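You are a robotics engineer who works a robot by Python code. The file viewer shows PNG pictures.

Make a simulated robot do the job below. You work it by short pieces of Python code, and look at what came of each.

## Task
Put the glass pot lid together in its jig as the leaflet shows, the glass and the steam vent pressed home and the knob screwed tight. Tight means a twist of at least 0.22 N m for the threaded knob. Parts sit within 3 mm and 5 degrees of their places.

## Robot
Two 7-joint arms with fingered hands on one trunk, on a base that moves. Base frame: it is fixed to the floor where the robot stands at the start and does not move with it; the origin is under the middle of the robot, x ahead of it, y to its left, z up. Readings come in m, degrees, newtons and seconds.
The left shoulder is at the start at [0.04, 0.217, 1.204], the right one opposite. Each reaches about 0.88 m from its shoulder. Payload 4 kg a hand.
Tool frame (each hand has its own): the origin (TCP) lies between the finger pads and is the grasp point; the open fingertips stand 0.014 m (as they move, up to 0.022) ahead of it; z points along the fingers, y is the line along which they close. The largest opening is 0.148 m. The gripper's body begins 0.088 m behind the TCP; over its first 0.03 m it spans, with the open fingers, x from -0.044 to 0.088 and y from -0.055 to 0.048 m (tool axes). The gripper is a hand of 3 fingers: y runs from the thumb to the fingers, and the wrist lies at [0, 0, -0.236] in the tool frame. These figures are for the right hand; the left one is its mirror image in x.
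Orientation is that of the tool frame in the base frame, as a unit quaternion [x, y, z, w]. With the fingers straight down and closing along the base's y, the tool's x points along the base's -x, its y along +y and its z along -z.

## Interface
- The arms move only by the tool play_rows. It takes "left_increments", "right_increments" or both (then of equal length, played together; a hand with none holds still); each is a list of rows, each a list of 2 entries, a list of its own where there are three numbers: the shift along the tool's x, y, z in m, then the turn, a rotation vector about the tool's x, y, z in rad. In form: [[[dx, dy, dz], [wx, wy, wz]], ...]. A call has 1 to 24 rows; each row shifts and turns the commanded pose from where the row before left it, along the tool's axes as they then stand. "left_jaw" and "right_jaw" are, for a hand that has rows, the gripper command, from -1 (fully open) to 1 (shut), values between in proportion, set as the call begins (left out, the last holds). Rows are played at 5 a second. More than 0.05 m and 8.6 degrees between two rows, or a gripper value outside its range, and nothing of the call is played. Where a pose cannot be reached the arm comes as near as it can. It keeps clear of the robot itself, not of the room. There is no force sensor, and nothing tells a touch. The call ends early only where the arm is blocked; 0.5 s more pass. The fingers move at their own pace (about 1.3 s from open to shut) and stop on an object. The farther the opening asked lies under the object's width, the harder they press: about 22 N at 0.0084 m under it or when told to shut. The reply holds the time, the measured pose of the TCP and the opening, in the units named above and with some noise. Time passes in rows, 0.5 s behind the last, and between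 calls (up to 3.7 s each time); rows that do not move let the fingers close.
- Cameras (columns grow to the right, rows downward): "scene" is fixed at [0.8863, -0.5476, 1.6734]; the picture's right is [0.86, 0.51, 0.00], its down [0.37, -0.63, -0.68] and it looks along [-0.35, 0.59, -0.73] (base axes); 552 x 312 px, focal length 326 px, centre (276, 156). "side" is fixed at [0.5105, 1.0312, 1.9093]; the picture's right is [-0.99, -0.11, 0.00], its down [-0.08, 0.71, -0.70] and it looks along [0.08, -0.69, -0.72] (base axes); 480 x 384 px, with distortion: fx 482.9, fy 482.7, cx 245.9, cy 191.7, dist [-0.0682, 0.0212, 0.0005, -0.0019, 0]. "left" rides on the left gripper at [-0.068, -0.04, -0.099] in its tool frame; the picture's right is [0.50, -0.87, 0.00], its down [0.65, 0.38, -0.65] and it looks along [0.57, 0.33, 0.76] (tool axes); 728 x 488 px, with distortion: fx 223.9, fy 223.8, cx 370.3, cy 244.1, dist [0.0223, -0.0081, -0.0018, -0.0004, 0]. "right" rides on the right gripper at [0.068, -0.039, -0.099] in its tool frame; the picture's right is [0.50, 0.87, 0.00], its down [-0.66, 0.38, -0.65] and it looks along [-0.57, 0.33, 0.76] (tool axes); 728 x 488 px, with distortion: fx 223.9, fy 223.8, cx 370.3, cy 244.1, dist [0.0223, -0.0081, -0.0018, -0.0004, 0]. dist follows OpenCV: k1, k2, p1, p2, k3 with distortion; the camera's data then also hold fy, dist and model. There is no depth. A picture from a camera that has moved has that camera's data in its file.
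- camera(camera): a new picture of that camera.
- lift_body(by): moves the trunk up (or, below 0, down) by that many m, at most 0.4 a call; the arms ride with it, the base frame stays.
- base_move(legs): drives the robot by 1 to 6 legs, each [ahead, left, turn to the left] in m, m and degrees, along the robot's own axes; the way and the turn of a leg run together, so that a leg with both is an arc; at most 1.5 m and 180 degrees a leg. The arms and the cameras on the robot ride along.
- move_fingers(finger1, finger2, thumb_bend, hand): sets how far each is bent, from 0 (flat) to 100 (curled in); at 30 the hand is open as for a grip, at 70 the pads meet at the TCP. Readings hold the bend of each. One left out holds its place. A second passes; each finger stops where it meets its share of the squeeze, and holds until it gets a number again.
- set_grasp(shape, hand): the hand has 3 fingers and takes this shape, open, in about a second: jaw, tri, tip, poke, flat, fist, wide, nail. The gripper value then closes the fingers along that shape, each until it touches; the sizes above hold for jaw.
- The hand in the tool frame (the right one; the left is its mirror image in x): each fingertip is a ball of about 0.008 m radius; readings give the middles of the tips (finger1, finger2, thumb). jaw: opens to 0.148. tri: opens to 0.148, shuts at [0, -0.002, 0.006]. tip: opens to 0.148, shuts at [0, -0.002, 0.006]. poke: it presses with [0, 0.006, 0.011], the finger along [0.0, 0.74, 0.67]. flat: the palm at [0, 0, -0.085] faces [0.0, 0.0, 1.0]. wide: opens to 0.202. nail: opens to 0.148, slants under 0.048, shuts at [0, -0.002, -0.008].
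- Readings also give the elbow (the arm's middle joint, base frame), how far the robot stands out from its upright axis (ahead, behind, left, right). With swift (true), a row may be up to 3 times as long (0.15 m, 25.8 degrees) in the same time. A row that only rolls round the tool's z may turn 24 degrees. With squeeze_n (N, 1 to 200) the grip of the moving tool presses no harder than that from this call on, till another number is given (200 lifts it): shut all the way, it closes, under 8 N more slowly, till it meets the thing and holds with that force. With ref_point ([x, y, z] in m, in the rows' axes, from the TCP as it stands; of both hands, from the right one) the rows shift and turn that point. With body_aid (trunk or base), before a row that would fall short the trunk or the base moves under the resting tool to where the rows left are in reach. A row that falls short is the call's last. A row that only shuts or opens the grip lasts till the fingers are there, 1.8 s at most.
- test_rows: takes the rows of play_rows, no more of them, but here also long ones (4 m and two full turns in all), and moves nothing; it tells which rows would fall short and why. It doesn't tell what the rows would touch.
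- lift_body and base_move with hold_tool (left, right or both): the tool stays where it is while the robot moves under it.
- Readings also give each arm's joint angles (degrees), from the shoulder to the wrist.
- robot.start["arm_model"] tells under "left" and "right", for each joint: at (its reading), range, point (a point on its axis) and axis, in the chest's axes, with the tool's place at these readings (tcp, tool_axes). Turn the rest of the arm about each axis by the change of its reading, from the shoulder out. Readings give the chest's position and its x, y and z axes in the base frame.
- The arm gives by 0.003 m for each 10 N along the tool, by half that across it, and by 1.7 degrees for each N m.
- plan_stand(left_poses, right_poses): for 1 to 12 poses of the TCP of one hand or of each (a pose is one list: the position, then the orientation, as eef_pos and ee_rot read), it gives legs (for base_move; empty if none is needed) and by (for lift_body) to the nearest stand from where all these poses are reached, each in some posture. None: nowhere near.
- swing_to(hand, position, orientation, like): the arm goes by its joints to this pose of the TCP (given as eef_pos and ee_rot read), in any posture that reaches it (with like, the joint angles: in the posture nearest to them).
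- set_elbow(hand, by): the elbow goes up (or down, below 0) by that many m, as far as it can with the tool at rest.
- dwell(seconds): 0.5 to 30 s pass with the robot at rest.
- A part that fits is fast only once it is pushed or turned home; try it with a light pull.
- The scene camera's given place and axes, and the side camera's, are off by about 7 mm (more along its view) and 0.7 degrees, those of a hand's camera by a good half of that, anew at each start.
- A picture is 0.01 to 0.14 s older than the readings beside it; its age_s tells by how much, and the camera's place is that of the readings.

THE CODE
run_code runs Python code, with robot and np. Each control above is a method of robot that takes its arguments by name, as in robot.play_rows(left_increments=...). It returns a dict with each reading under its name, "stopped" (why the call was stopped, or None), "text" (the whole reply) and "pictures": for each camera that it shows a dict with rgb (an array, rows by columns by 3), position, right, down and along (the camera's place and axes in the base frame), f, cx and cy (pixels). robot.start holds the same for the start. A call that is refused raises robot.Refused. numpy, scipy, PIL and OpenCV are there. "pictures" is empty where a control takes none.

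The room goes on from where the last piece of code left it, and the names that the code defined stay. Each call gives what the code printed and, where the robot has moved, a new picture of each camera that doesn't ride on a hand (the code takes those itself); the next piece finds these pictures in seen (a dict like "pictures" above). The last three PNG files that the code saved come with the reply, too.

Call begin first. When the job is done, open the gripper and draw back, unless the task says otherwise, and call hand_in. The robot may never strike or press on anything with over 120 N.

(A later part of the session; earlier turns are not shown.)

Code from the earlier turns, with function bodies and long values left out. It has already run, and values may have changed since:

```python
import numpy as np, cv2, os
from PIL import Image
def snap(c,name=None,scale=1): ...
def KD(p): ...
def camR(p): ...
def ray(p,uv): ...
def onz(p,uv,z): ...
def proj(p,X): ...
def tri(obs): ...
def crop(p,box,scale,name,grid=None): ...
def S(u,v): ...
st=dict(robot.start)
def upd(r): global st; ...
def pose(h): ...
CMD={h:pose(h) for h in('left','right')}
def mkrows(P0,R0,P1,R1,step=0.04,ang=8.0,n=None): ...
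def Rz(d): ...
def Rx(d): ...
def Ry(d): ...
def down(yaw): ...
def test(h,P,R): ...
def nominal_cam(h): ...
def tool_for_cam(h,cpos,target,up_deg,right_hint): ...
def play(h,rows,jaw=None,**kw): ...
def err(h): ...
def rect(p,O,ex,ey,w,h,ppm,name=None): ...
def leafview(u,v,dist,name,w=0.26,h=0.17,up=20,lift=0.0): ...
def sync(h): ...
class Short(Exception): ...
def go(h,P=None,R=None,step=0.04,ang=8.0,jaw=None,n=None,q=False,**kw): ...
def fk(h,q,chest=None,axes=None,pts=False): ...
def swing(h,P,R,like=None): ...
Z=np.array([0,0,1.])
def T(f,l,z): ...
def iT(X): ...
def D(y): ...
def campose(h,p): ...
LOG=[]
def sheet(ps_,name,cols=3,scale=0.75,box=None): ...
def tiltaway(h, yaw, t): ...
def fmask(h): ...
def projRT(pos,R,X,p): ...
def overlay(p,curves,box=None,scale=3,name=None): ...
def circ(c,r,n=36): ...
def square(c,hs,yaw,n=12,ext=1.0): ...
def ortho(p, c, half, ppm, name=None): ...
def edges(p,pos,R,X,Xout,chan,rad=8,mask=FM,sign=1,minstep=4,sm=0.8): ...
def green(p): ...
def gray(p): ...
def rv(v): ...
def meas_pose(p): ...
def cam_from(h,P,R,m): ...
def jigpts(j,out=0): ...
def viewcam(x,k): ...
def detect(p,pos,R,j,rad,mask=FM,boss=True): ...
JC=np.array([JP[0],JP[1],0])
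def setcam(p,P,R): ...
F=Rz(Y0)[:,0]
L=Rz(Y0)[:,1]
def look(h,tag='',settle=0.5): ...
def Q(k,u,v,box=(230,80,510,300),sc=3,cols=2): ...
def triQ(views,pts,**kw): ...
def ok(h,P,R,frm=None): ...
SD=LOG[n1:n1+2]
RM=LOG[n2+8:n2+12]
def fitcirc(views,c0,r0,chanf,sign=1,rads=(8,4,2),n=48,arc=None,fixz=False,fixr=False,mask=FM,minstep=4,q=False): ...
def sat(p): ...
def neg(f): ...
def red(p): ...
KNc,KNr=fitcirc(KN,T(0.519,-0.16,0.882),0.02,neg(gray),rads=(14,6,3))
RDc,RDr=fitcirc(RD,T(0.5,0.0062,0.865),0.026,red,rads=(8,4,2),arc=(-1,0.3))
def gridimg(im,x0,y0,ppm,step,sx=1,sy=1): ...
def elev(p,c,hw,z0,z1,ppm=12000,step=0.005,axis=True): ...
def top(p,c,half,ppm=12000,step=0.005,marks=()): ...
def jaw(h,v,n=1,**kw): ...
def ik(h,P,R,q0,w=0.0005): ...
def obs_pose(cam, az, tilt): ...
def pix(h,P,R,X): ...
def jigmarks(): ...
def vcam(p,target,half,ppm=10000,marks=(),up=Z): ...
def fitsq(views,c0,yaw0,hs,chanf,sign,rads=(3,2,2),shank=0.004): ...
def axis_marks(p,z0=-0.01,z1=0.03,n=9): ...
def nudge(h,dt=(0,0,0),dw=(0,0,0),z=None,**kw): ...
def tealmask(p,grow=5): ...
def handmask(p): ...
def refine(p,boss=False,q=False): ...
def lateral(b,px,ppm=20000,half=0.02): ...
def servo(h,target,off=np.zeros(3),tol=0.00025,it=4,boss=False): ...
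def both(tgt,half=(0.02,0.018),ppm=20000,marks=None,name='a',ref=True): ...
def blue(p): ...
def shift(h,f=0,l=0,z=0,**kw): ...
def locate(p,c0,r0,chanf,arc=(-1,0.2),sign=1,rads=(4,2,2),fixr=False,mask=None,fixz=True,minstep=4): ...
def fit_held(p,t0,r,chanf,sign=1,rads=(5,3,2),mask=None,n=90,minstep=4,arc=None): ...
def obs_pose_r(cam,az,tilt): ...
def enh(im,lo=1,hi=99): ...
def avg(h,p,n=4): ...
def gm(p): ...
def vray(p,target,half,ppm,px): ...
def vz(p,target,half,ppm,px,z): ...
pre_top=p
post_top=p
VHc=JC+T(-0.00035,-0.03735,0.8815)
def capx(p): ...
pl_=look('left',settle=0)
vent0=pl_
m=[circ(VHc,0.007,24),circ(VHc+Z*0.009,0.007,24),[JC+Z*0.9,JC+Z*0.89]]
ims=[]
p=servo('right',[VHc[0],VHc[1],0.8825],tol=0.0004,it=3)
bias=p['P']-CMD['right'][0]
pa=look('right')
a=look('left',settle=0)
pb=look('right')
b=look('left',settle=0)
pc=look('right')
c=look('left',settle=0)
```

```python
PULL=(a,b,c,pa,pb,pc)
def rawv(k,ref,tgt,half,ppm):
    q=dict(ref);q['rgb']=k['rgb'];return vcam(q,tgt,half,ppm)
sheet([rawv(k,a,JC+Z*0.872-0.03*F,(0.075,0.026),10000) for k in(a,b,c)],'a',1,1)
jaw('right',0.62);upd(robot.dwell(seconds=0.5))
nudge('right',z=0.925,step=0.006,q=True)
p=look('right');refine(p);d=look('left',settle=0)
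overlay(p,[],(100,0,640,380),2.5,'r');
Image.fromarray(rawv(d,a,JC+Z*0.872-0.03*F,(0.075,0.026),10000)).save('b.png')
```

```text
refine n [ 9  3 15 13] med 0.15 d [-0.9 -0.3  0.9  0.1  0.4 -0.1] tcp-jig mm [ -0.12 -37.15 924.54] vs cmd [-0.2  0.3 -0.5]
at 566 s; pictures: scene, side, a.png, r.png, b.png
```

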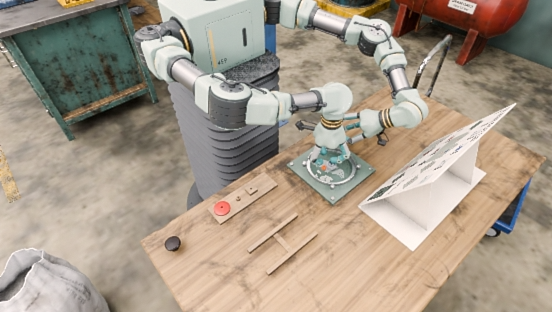

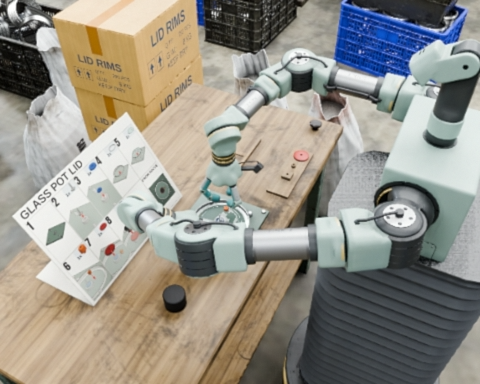

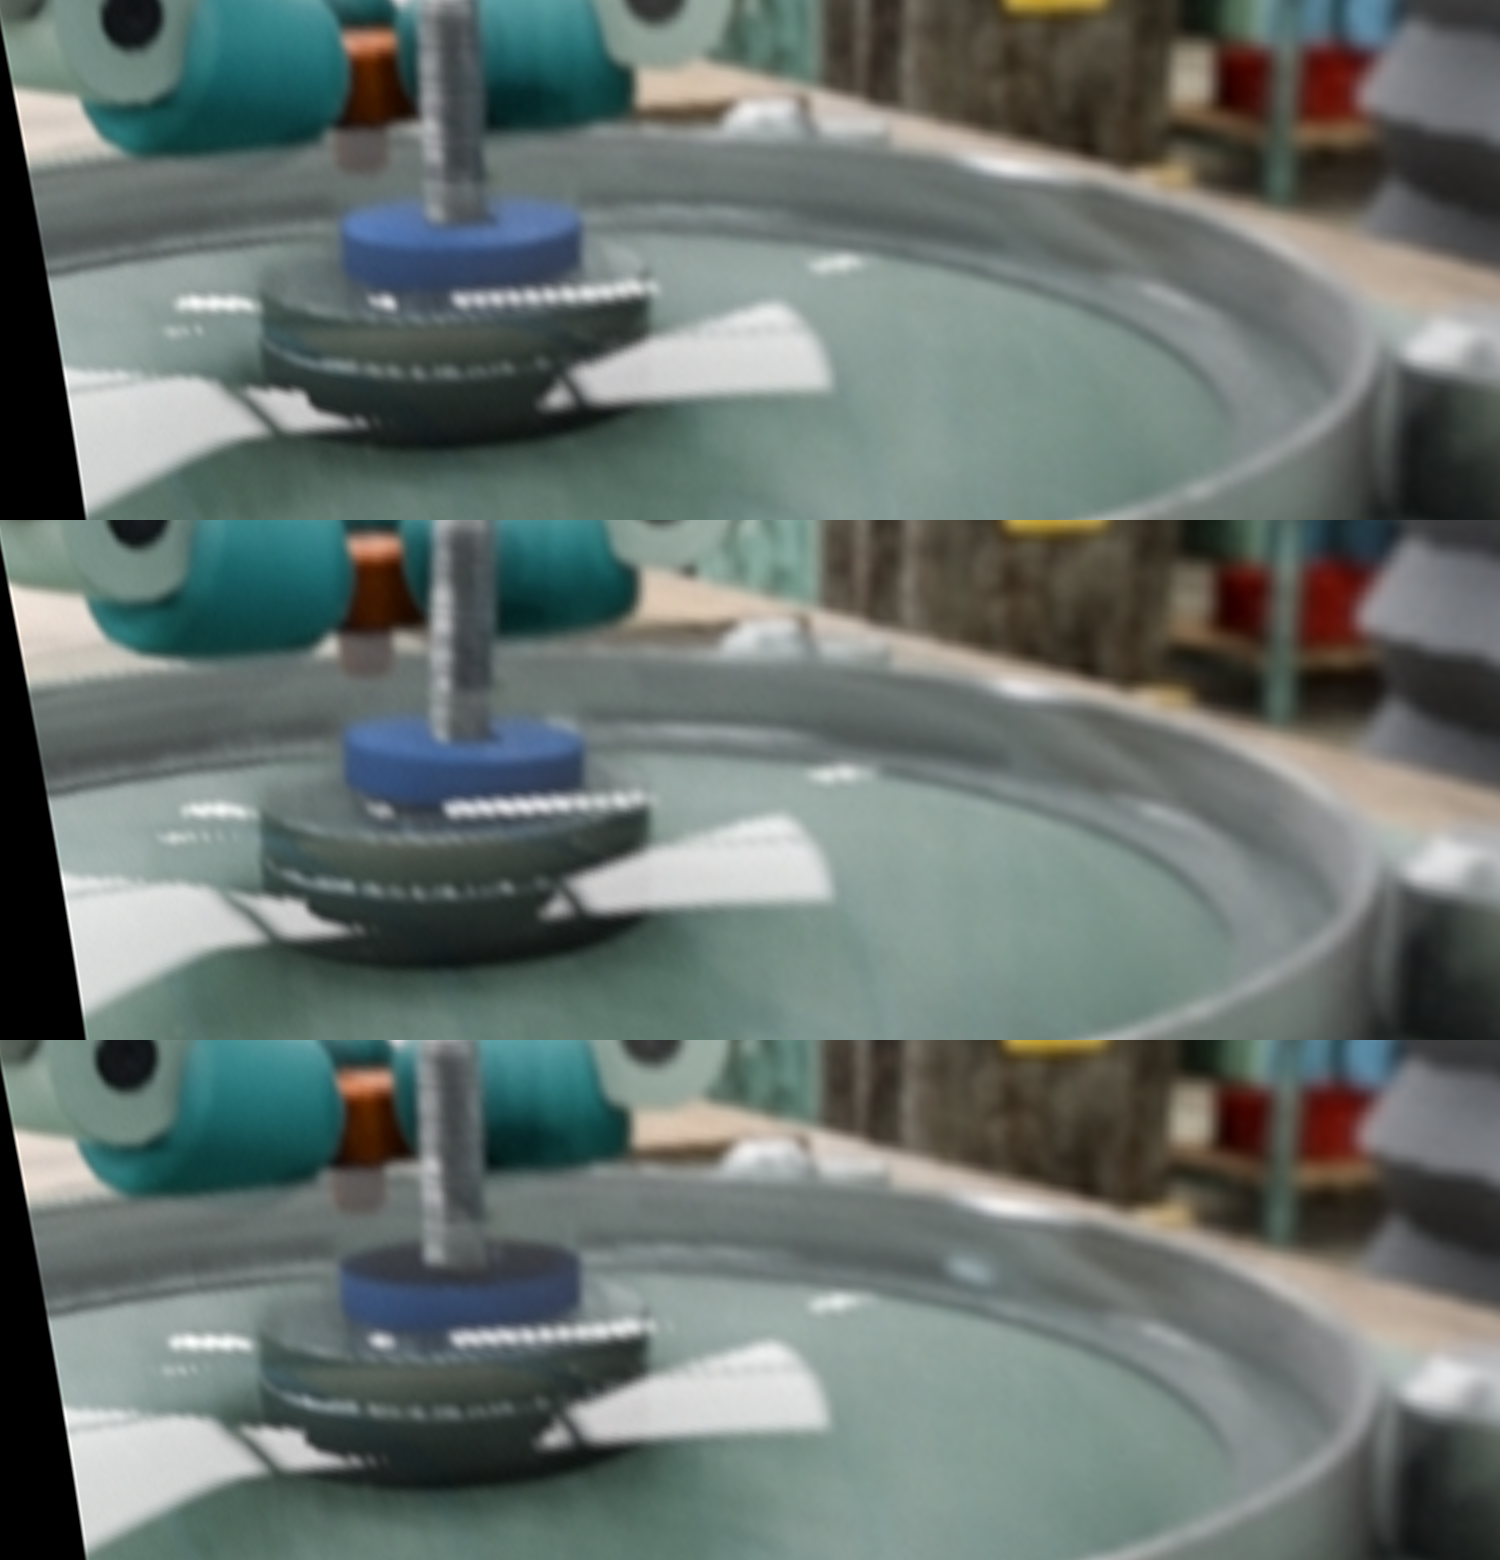

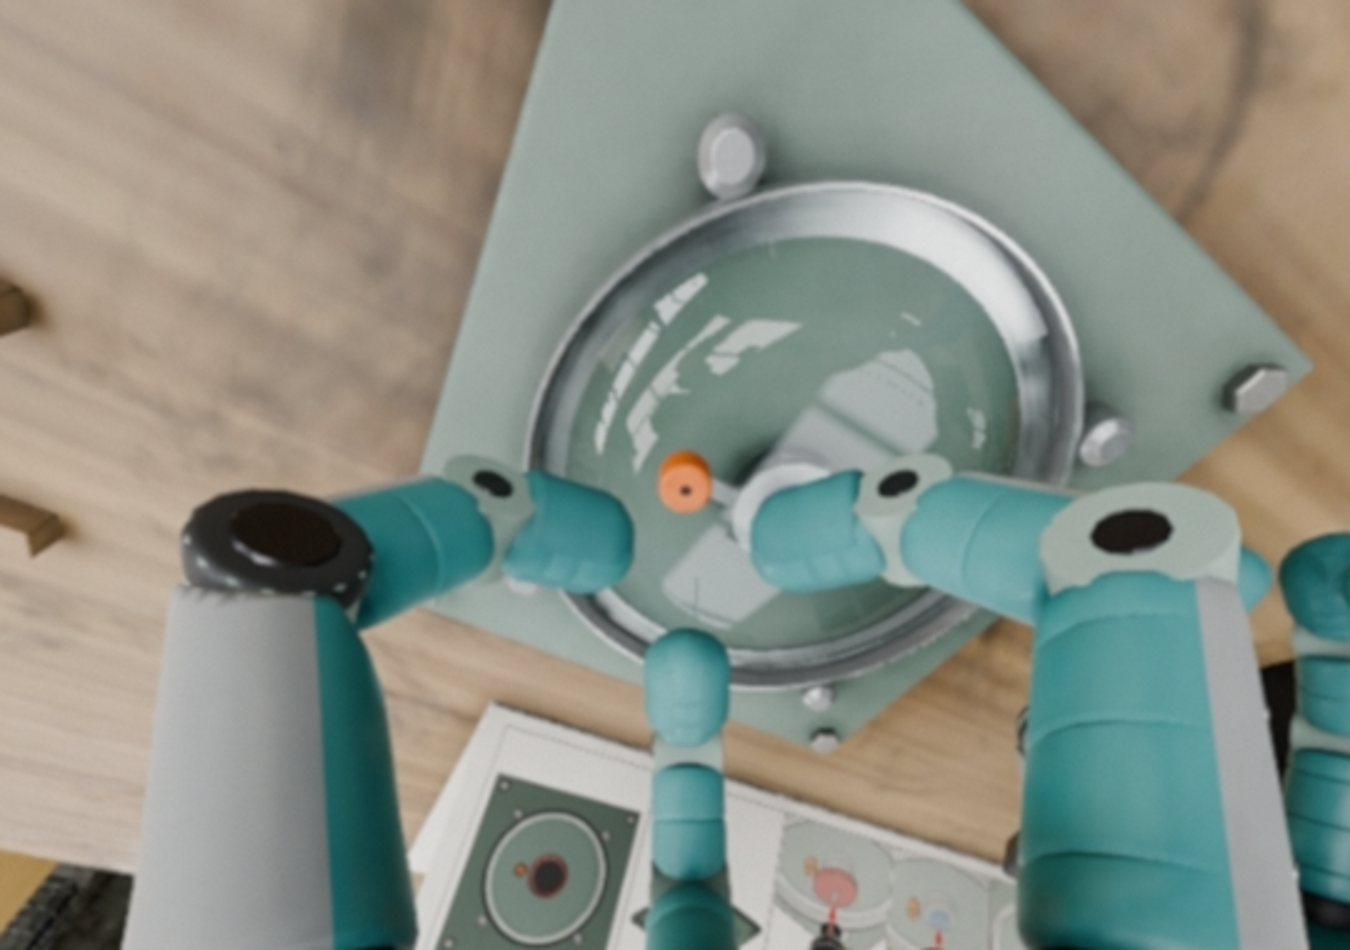

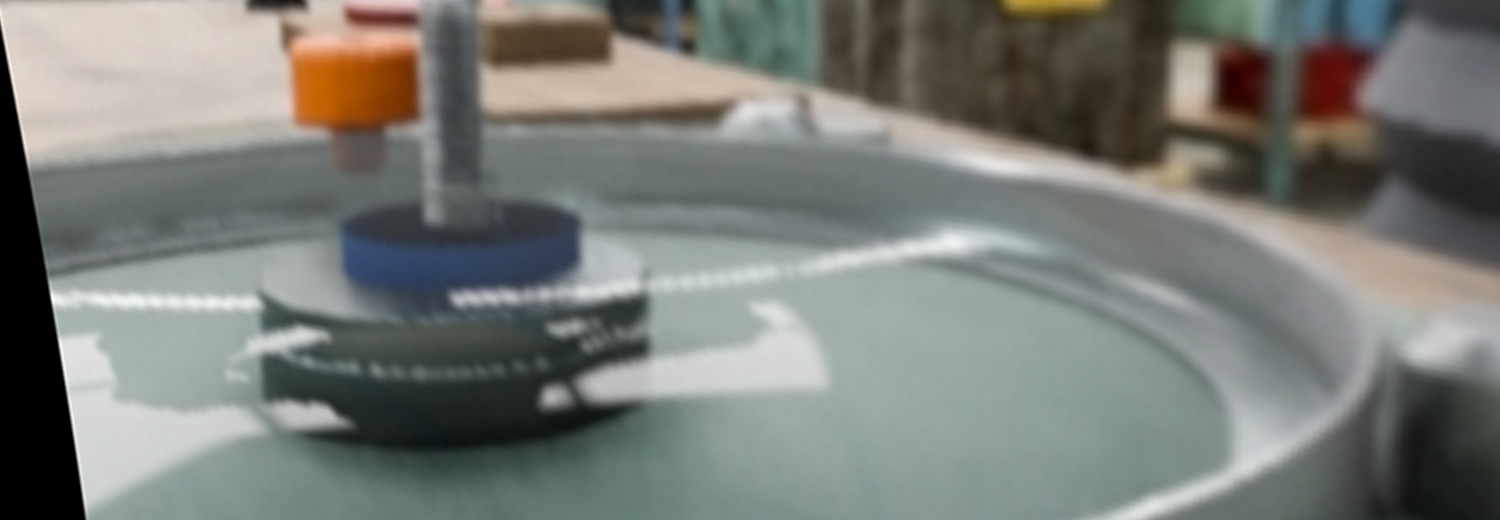

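```python
def rimfit(p,q=False):
    m=handmask(p)
    c,r=fitcirc([p],JC+Z*0.8625,0.070,gray,0,(3,2),n=90,mask=m,fixr=True,fixz=True,q=True)
    c2,r2=fitcirc([p],JC+Z*0.8752,0.0805,gray,1,(3,2),n=90,mask=m,fixr=True,fixz=True,q=True)
    return (iT(c-JC)*1000)[:2].round(2),(iT(c2-JC)*1000)[:2].round(2)
for n,k in[('pre',pre_top),('post',post_top),('pull a',pa),('pull b',pb),('pull c',pc),('now',p)]: print(n,rimfit(k))
obsL=[k for k in LOG if k['hand']=='left' and k['id']>=vent0['id']]
print([k['id'] for k in obsL])
sheet([vcam(k,JC+Z*0.878,(0.02,0.012),10000) for k in obsL],'a',4,1)
```

```text
pre (array([-0.42, -0.01]), array([-0.13,  0.19]))
post (array([-0.34, -0.05]), array([-0.06,  0.19]))
pull a (array([-1.08,  0.43]), array([0.06, 0.48]))
pull b (array([-0.93, -0.73]), array([0.01, 0.68]))
pull c (array([-1.09,  0.31]), array([-1.14, -1.02]))
now (array([-0.89, -0.2 ]), array([-1.29, -0.89]))
[198, 203, 205, 207, 209, 210, 218, 220, 222, 224]
at 566 s; pictures: a.png
```

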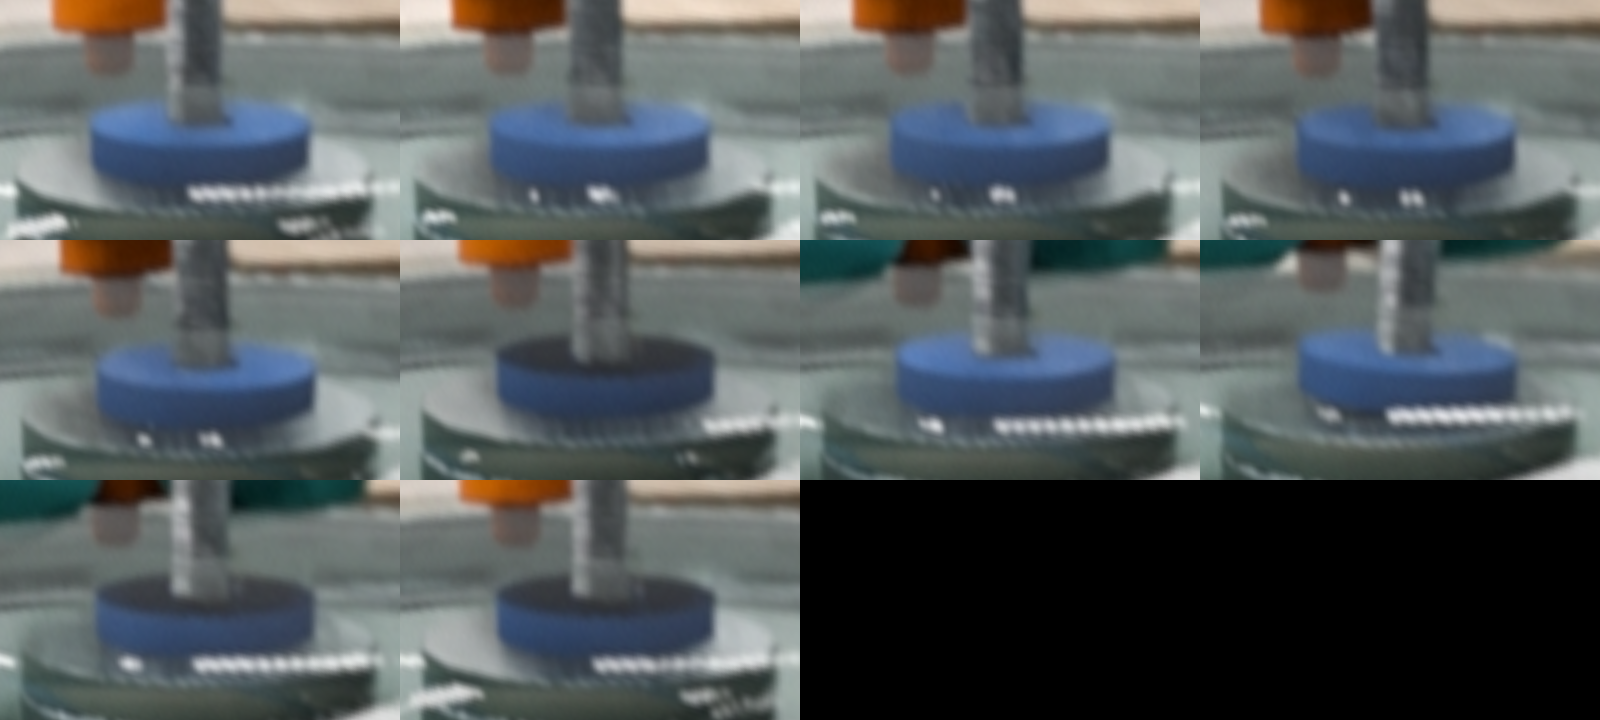

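```python
def press_at(h,xy,ztouch,Fmax,steps=4,hold=1.0,obs='left'):
    go(h,[xy[0],xy[1],0.935],q=True)
    go(h,[xy[0],xy[1],ztouch+0.004],step=0.008,q=True)
    p=look(h);refine(p,q=True);bias=p['P']-CMD[h][0];out=[]
    z0=None
    for i in range(steps):
        Ft=Fmax*(i+1)/steps
        zc=(ztouch if z0 is None else z0)-Ft*0.0003
        go(h,[xy[0],xy[1],zc-bias[2]],step=0.002,q=True)
        p=look(h,settle=hold if i==steps-1 else 0.5);refine(p,q=True);e=(p['P']-CMD[h][0]-bias)*1000;z0=p['P'][2]
        print('z',p['P'][2].round(4),'give',iT(e).round(1),'F~',(e[2]/0.3).round(0),np.array(st[h+'_fingertips']).ravel())
        if obs: out.append(look(obs,settle=0))
        if np.abs(e[:2]).max()>4: print('slid');break
    go(h,[xy[0],xy[1],0.935],step=0.004,q=True)
    return out
nudge('right',z=0.94,q=True)
r=upd(robot.set_grasp(shape='jaw',hand='right'));jaw('right',0.85,squeeze_n=200);upd(robot.dwell(seconds=1))
o=press_at('right',JC+0.043*F,0.896,55)
o.append(look('left'))
sheet([vcam(k,JC+Z*0.875-0.02*F,(0.06,0.018),10000) for k in(o[0],o[-2],o[-1])],'a',1,1)
```

```text
z 0.8961 give [ 0.4 -0.3  4.2] F~ 14.0 [ 0.011   0.0066  0.0061 -0.0125  0.0073  0.0066  0.0001 -0.0131  0.0057]
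z 0.8963 give [ 0.5 -0.3  8.4] F~ 28.0 [ 0.0124  0.0054  0.0057 -0.0125  0.0073  0.0066 -0.0003 -0.0134  0.0063]
z 0.896 give [ 0.5  0.3 12.1] F~ 40.0 [ 0.012   0.0064  0.0055 -0.0125  0.0073  0.0066  0.0006 -0.0127  0.0051]
z 0.8963 give [ 0.5 -0.  16.8] F~ 56.0 [ 0.011   0.0058  0.0059 -0.0125  0.0073  0.0066  0.     -0.0133  0.0067]
at 586 s; pictures: scene, side, a.png
```

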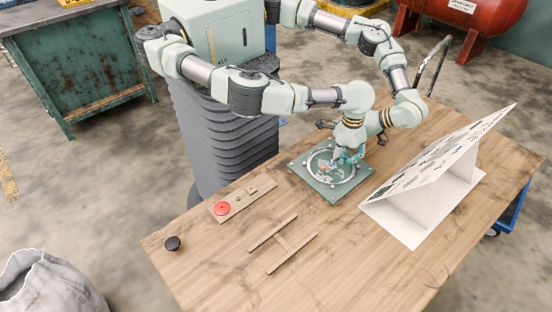

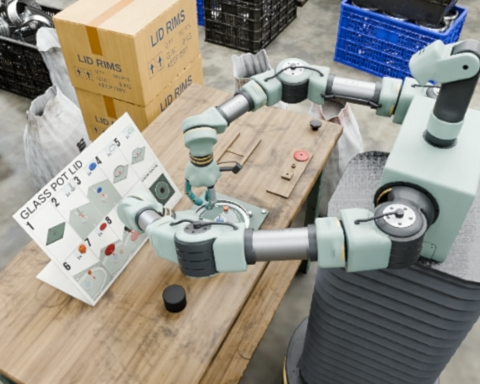

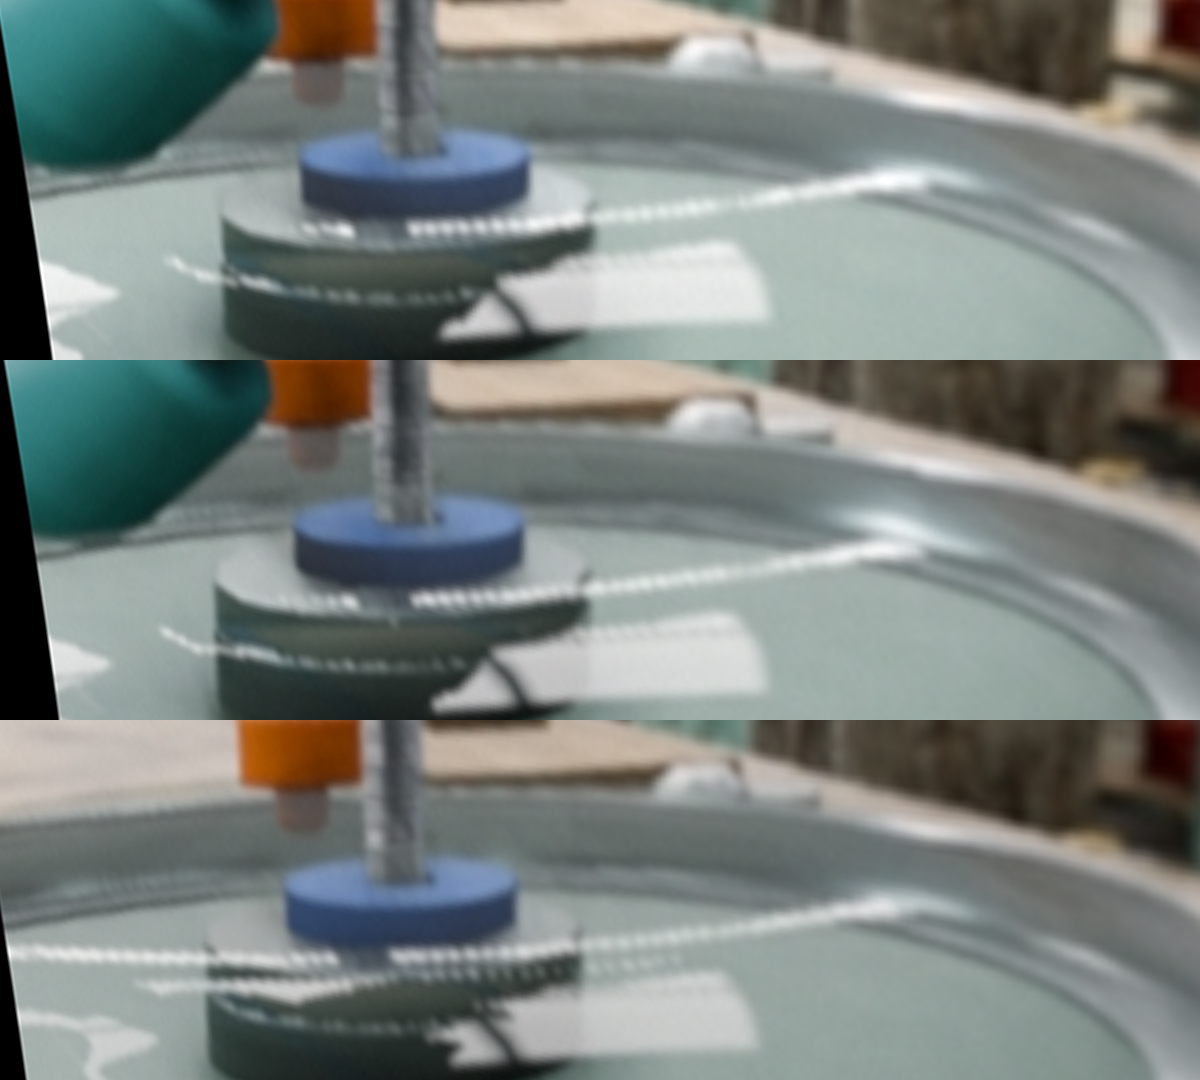

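```python
def pulltest(lift=3.2,name='a'):
    global VHc
    nudge('right',z=0.94,q=True)
    r=upd(robot.set_grasp(shape='nail',hand='right'));jaw('right',0.66,squeeze_n=200);upd(robot.dwell(seconds=1))
    go('right',[VHc[0],VHc[1],0.935],D(0),q=True)
    go('right',[VHc[0],VHc[1],0.897],step=0.008,q=True)
    p=look('right');refine(p,q=True)
    c,t=locate(p,np.r_[VHc[:2],0.8913],0.0013,neg(gray),arc=(-1,1),rads=(4,2));print('vent',iT(c-JC)*1000)
    p=servo('right',[c[0],c[1],0.8825],tol=0.0003,it=4)
    jaw('right',1,squeeze_n=5);upd(robot.dwell(seconds=1))
    out=[]
    for dz in(0,lift,-lift):
        if dz: shift('right',0,0,dz,step=0.0008)
        pa=look('right');refine(pa,q=True);print(iT(pa['P']-JC)*1000,capx(pa)[1]);out.append((pa,look('left',settle=0)))
    jaw('right',0.62);upd(robot.dwell(seconds=0.5))
    nudge('right',z=0.925,step=0.006,q=True)
    sheet([rawv(k[1],out[0][1],JC+Z*0.872-0.03*F,(0.075,0.026),10000) for k in out],name,1,1)
    return out
PT=pulltest()
```

```text
c [0.597  0.3355 0.8913] r 0.0013 n 50 med 0.01
in tool frame mm [-0.51  0.28  6.34]
vent [  0.0526 -37.1518 891.3   ]
  servo err mm [  0.48   0.4  -15.22]
  servo err mm [ 0.2  -0.04 -1.14]
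  servo err mm [-0.65  0.29 -0.72]
  servo err mm [ 1.03 -0.6   0.01]
[ -0.7896 -37.1093 882.2058] [-0.4393 -0.2434 -9.5026]
[ -0.5097 -37.0599 884.785 ] [-0.007  -0.4037 -9.5027]
[ -0.7697 -37.0056 882.3157] [-0.2747 -0.2031 -9.502 ]
at 607 s; pictures: scene, side, a.png
```

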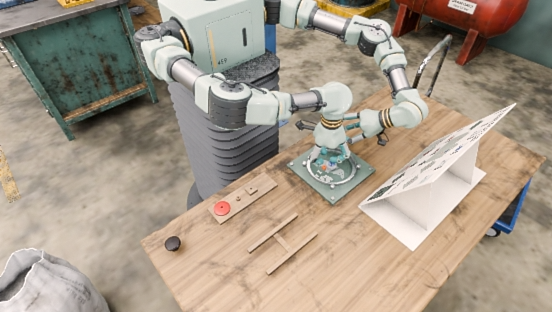

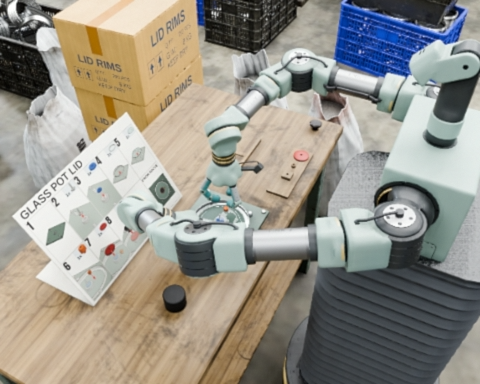

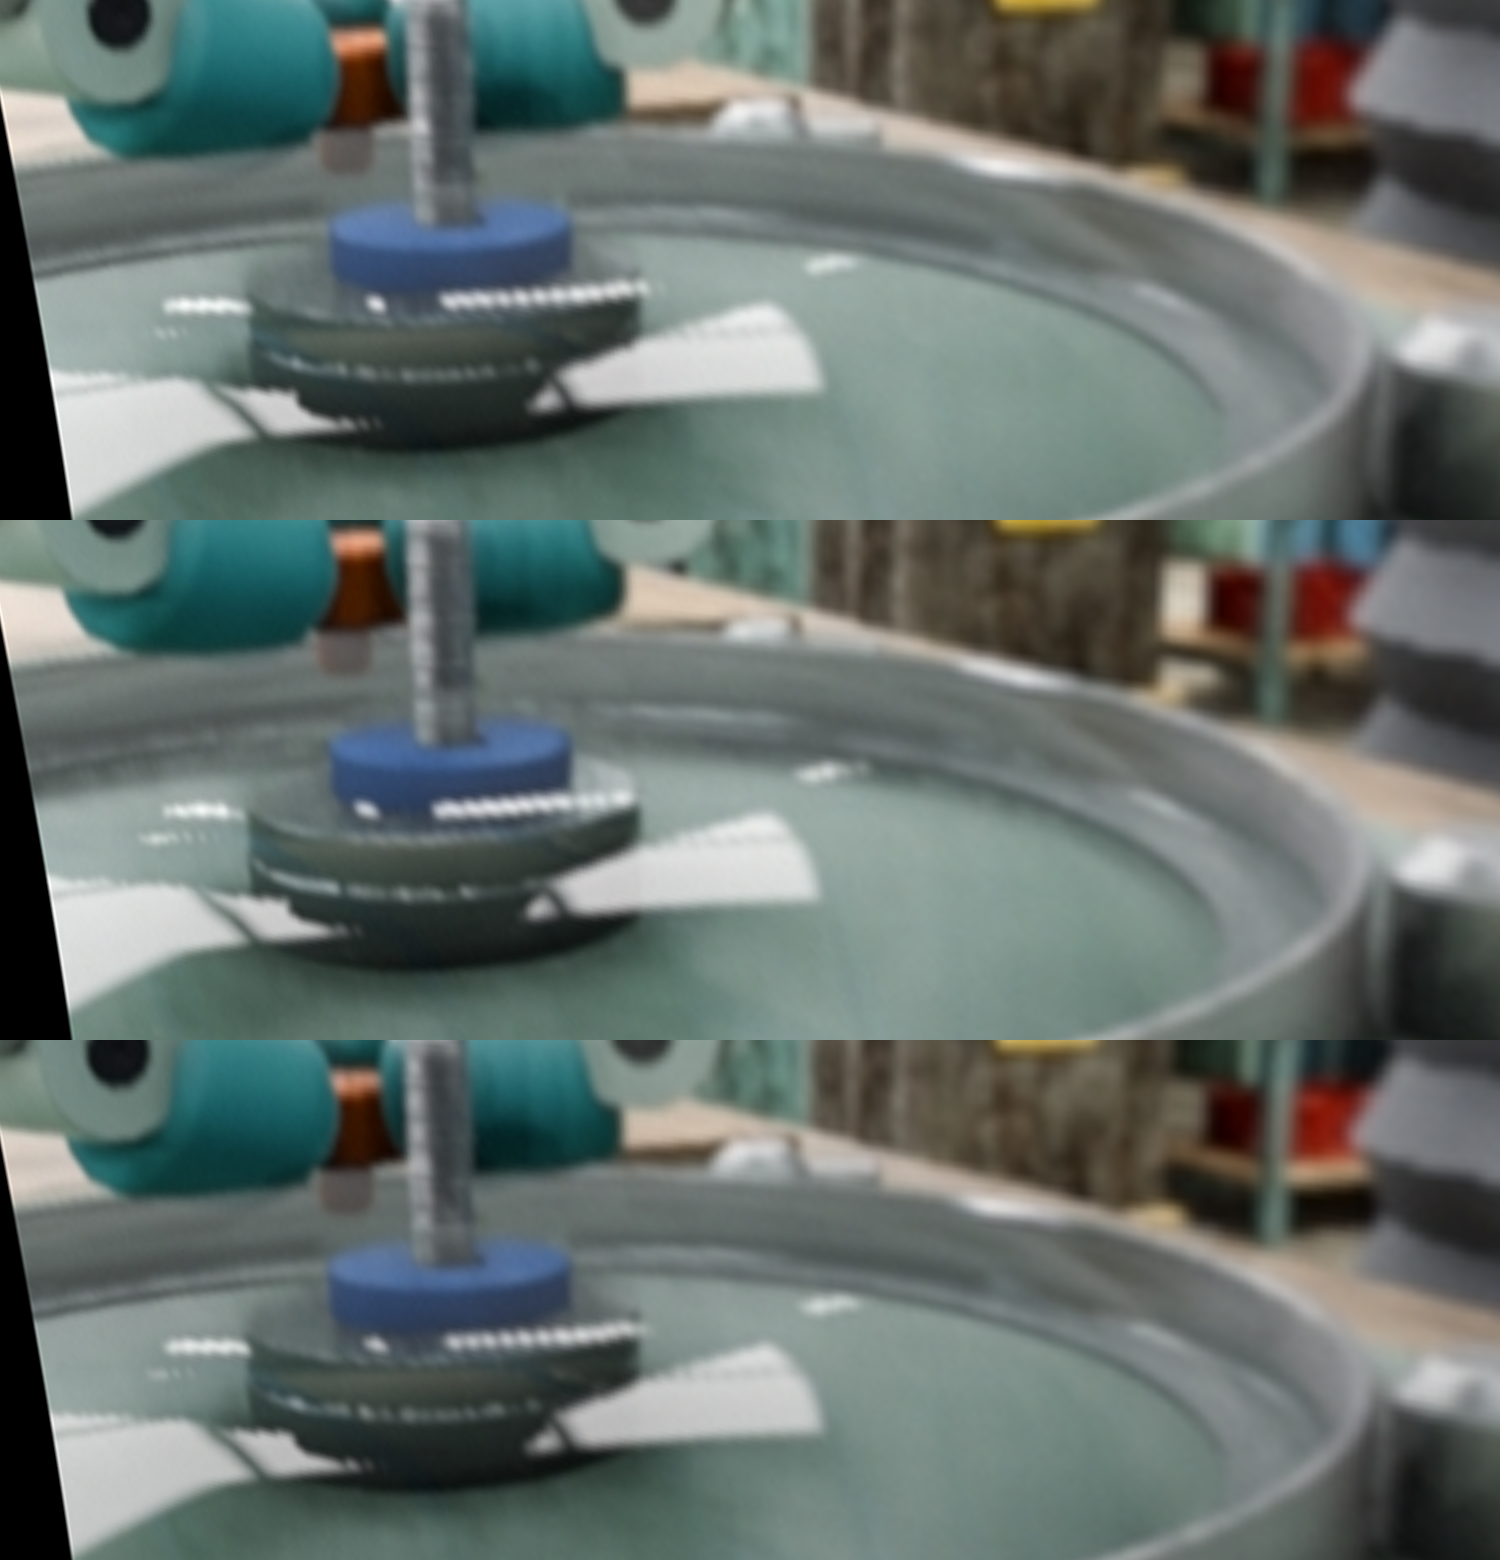

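```python
nudge('right',z=0.94,q=True)
r=upd(robot.set_grasp(shape='jaw',hand='right'));jaw('right',1,squeeze_n=200);upd(robot.dwell(seconds=1))
p=look('right');refine(p);print(rimfit(p))
o=press_at('right',JC+T(-0.0002,-0.0372,0),0.905,32,steps=3)
nudge('right',z=0.97,q=True)
b=look('left')
c0=np.r_[RDc[:2],0]
Image.fromarray(np.hstack([vcam(SD[0],c0+Z*0.864,(0.035,0.03),11000,[circ(c0+Z*0.860,0.025,60),circ(c0+Z*0.8666,0.025,60)]),vcam(RM[1],c0+Z*0.864,(0.035,0.03),11000,[circ(c0+Z*0.860,0.025,60),circ(c0+Z*0.8666,0.025,60)])])).save('a.png')
avg('left',b,4)
Image.fromarray(vcam(b,c0+Z*0.864,(0.07,0.025),11000,[circ(c0+Z*0.860,0.025,30),circ(c0+Z*0.8666,0.025,30)])).save('b.png')
```

```text
refine n [ 3  6 15 15] med 0.2 d [-1.1  0.3  0.5  0.3  0.5  0.2] tcp-jig mm [ -0.59 -36.96 940.22] vs cmd [-0.3 -0.2  0.2]
(array([-0.82,  0.09]), array([-1.23, -0.5 ]))
z 0.9059 give [-0.1  0.4  4.1] F~ 14.0 [ 0.0046  0.0021  0.0065 -0.0046  0.0021  0.0065  0.0008 -0.0066  0.0055]
z 0.9058 give [-0.1  0.6  6.2] F~ 21.0 [ 0.0046  0.0021  0.0065 -0.0046  0.0021  0.0065  0.0008 -0.0066  0.0055]
z 0.9056 give [-0.   0.9  9.4] F~ 31.0 [ 0.0046  0.0021  0.0065 -0.0046  0.0021  0.0065  0.0008 -0.0066  0.0055]
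frame diff 8.082852939410316
at 627 s; pictures: scene, side, a.png, b.png
```

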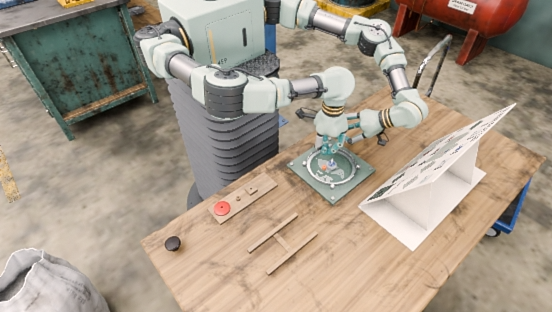

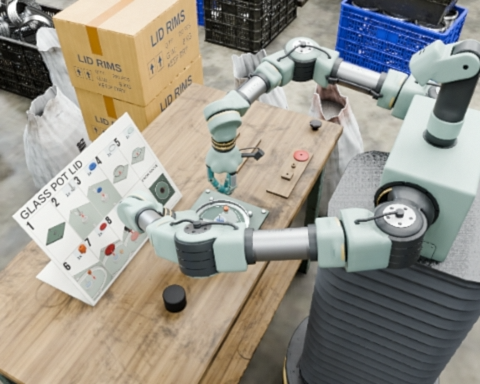

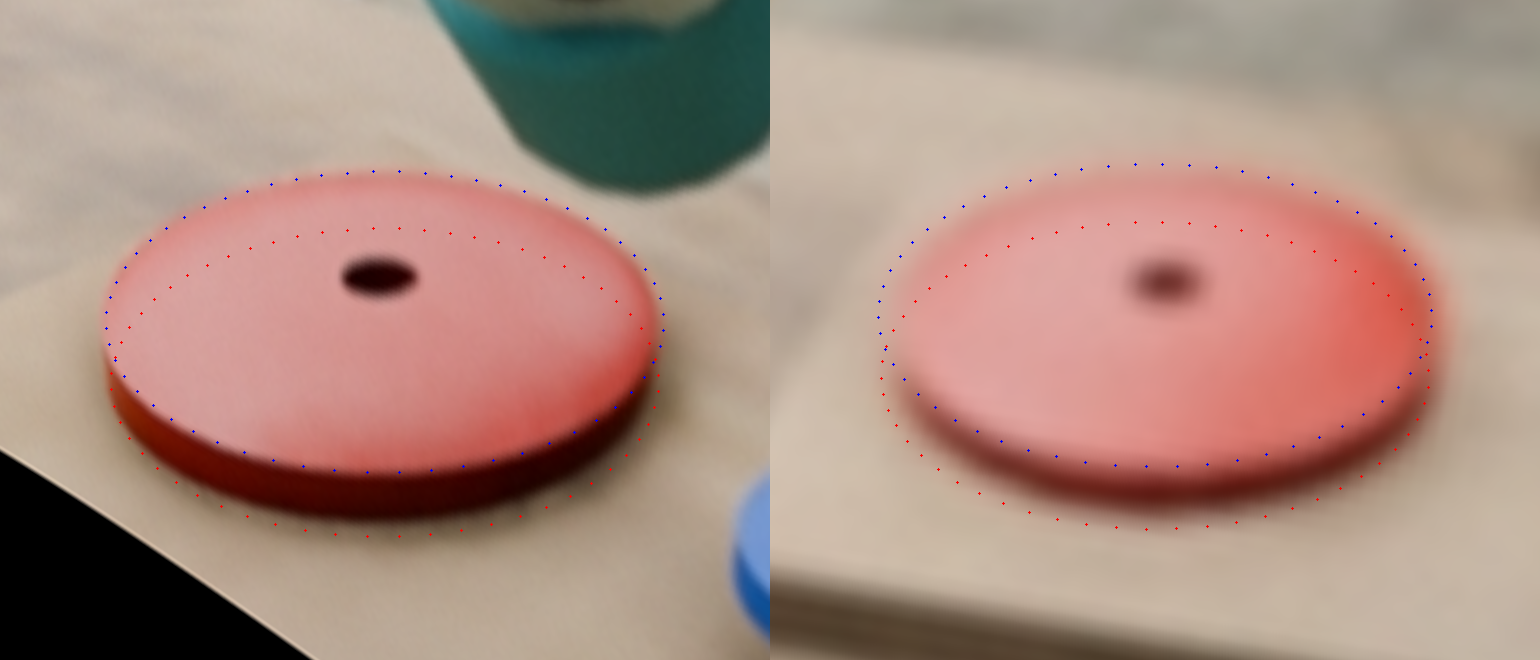

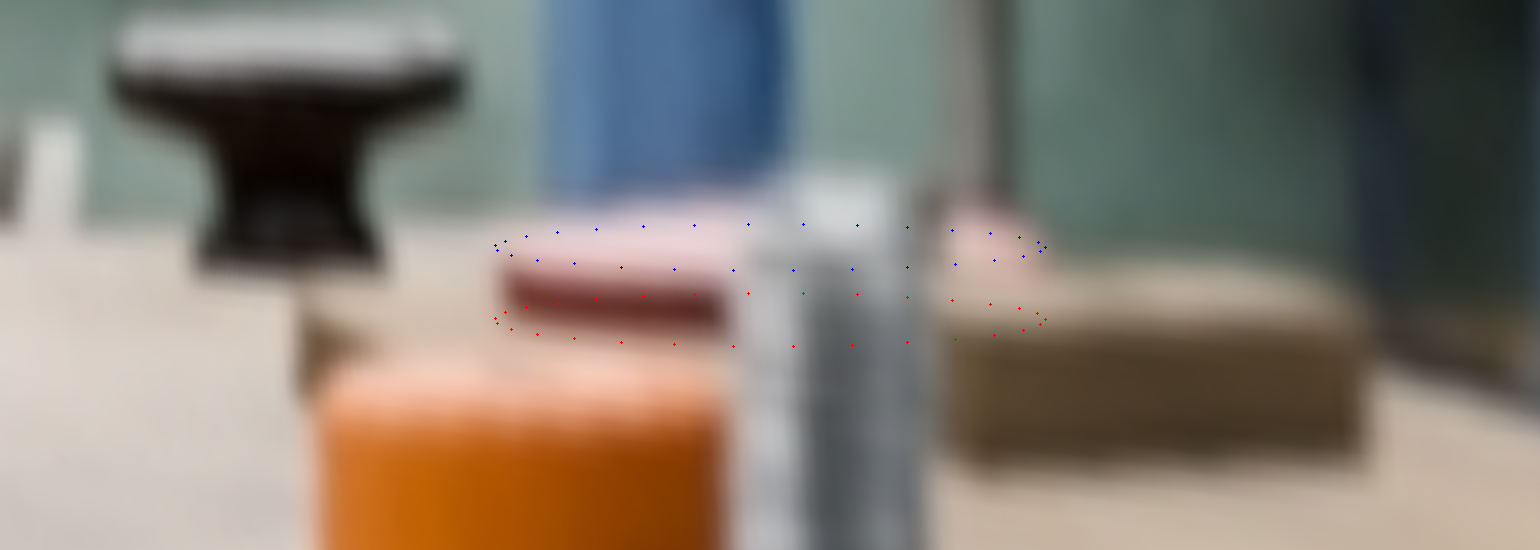

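```python
import inspect
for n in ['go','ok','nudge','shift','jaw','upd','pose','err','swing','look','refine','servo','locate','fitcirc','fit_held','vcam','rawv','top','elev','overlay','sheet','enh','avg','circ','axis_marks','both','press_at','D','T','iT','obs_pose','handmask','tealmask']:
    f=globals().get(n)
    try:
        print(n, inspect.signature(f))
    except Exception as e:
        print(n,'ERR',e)
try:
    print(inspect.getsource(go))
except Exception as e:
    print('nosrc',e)
print(pose('right')); print(pose('left'))
print(JC,RDc,KNc,VHc)
print(st.keys())
```

```text
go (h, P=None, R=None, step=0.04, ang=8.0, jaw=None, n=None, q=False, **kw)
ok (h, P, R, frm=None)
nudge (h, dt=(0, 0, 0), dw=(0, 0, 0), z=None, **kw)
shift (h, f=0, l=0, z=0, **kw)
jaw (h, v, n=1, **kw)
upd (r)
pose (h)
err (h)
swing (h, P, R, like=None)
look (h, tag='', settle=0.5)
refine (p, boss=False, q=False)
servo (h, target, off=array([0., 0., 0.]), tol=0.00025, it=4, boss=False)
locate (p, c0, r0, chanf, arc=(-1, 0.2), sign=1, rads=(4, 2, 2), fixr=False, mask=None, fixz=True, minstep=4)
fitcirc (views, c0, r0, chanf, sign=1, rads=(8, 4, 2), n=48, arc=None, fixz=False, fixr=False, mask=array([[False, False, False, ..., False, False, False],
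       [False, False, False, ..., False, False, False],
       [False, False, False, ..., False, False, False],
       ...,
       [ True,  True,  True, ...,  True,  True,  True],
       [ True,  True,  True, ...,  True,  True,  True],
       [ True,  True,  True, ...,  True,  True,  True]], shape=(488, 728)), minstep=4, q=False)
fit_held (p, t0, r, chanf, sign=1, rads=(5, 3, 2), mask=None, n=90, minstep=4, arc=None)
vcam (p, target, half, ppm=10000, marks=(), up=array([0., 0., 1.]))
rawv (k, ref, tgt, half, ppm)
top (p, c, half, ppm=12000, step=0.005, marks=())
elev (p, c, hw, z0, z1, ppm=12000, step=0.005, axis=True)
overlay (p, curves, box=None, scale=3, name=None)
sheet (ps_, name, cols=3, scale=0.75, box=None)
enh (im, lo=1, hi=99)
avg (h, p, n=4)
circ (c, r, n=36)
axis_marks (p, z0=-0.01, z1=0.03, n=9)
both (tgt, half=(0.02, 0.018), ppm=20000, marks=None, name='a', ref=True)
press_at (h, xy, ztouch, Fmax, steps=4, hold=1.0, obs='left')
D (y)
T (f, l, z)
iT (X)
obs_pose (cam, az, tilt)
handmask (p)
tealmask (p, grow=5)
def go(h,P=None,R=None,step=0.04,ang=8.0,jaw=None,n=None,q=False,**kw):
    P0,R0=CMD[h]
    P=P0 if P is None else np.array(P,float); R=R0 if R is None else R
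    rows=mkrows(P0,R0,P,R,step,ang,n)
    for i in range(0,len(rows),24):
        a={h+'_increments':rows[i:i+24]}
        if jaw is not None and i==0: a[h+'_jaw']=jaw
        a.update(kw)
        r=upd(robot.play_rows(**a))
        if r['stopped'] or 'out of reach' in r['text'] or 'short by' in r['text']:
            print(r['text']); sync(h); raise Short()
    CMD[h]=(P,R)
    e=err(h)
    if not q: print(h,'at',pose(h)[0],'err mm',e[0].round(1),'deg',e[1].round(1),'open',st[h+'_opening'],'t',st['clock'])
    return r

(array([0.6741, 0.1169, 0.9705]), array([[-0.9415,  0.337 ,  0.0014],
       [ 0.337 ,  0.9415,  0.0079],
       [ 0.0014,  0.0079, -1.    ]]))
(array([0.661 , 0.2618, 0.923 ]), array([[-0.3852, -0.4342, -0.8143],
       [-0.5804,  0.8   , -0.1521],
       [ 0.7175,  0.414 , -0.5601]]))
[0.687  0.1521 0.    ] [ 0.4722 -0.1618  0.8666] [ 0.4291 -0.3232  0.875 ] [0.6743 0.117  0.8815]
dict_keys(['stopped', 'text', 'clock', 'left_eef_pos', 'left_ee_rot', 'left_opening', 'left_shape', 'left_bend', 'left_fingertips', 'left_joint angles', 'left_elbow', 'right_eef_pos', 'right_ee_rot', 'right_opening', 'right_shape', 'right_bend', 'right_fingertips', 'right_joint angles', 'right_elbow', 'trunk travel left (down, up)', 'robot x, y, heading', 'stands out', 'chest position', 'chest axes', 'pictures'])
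at 627 s; pictures: none, as the robot has not moved
```

```python
go('right',[CMD['right'][0][0],CMD['right'][0][1],1.0])
Pd=np.array([RDc[0],RDc[1],0.96])
print(ok('right',Pd,D(80)))
go('right',Pd,D(80))
upd(robot.set_grasp(shape='nail',hand='right'))
for v in (0.1,0.18,0.25,0.33):
    jaw('right',v,n=3);print(v,st['right_opening'],st['right_fingertips'],st['right_bend'])
p=look('right')
Image.fromarray(p['rgb']).resize((1456,976),Image.BICUBIC).save('a.png')
print(st['right_joint angles'])
```

```text
right at [0.6733 0.1159 0.9998] err mm [-1.1 -1.2 -0.2] deg [ 0.5 -0.1 -0.2] open 0.0 t 627.2
True
right at [ 0.4714 -0.1621  0.9601] err mm [-0.8 -0.3  0.1] deg [ 0.6  0.1 -0.3] open 0.0 t 630.5
0.1 0.068 [[0.0324, 0.0175, 0.0024], [-0.0322, 0.0182, 0.0028], [0.0006, -0.0386, 0.0039]] [55.0, 55.0, 51.0]
0.18 0.0603 [[0.0306, 0.0182, -0.0017], [-0.0308, 0.0179, 0.0001], [0.0003, -0.0373, 0.0005]] [56.0, 56.0, 47.0]
0.25 0.0548 [[0.0301, 0.0168, -0.0026], [-0.0307, 0.0171, -0.003], [0.0002, -0.0346, -0.0027]] [58.0, 57.0, 47.0]
0.33 0.0492 [[0.0276, 0.0159, -0.0082], [-0.0276, 0.016, -0.007], [-0.0009, -0.0326, -0.0071]] [61.0, 61.0, 50.0]
[110.5, 57.2, -119.4, 123.1, -112.6, 87.6, 47.6]
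at 638 s; pictures: scene, side, a.png
```

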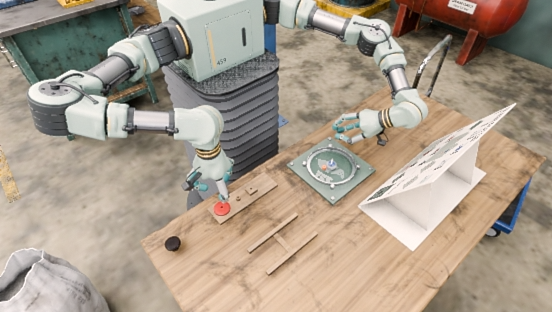

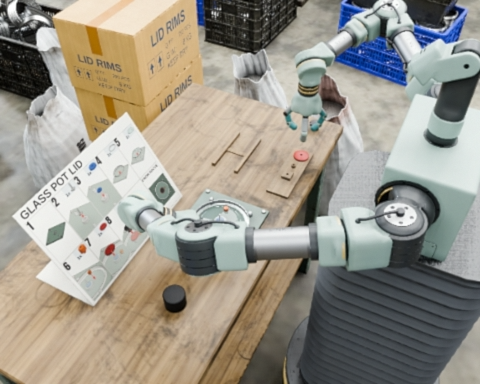

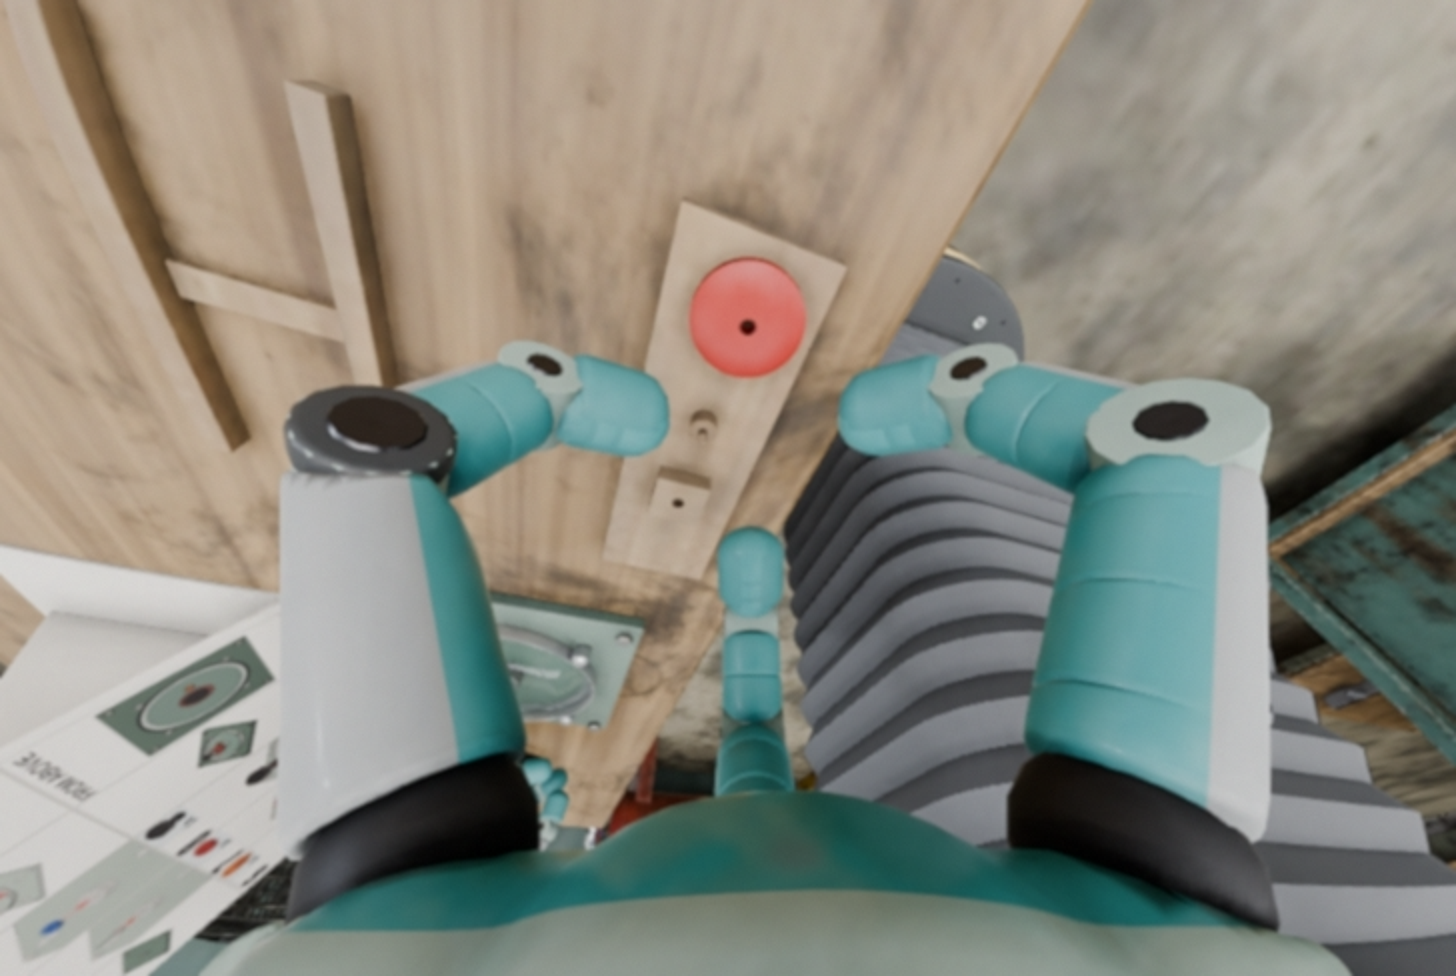

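```python
jaw('right',0.0,n=2);jaw('right',0.16,n=4);print(st['right_opening'],st['right_fingertips'])
go('right',[RDc[0],RDc[1],0.89],step=0.02)
p=look('right')
print(iT(RDc))
c,t=locate(p,[RDc[0],RDc[1],0.8655],0.025,red,arc=(-1,0.3),sign=1,rads=(6,3,2),mask=tealmask(p),fixr=True,fixz=False)
sheet([overlay(p,[circ(c,0.025,72)],box=(270,110,480,300),scale=4),overlay(p,[],box=(270,110,480,300),scale=4)],'a',2,1)
print(p['P'],CMD['right'][0])
```

```text
0.0615 [[0.0332, 0.0185, 0.0005], [-0.0333, 0.0188, 0.0008], [0.0002, -0.0386, -0.0003]]
right at [ 0.4735 -0.1611  0.8886] err mm [ 1.3  0.7 -1.4] deg [0.5 0.3 0.2] open 0.0611 t 641.5
[0.4991 0.005  0.8666]
c [0.4991 0.0054 0.8658] r 0.025 n 30 med 0.07
in tool frame mm [ 0.16 -0.22 22.19]
[ 0.4722 -0.1614  0.888 ] [ 0.4722 -0.1618  0.89  ]
at 642 s; pictures: scene, side, a.png
```

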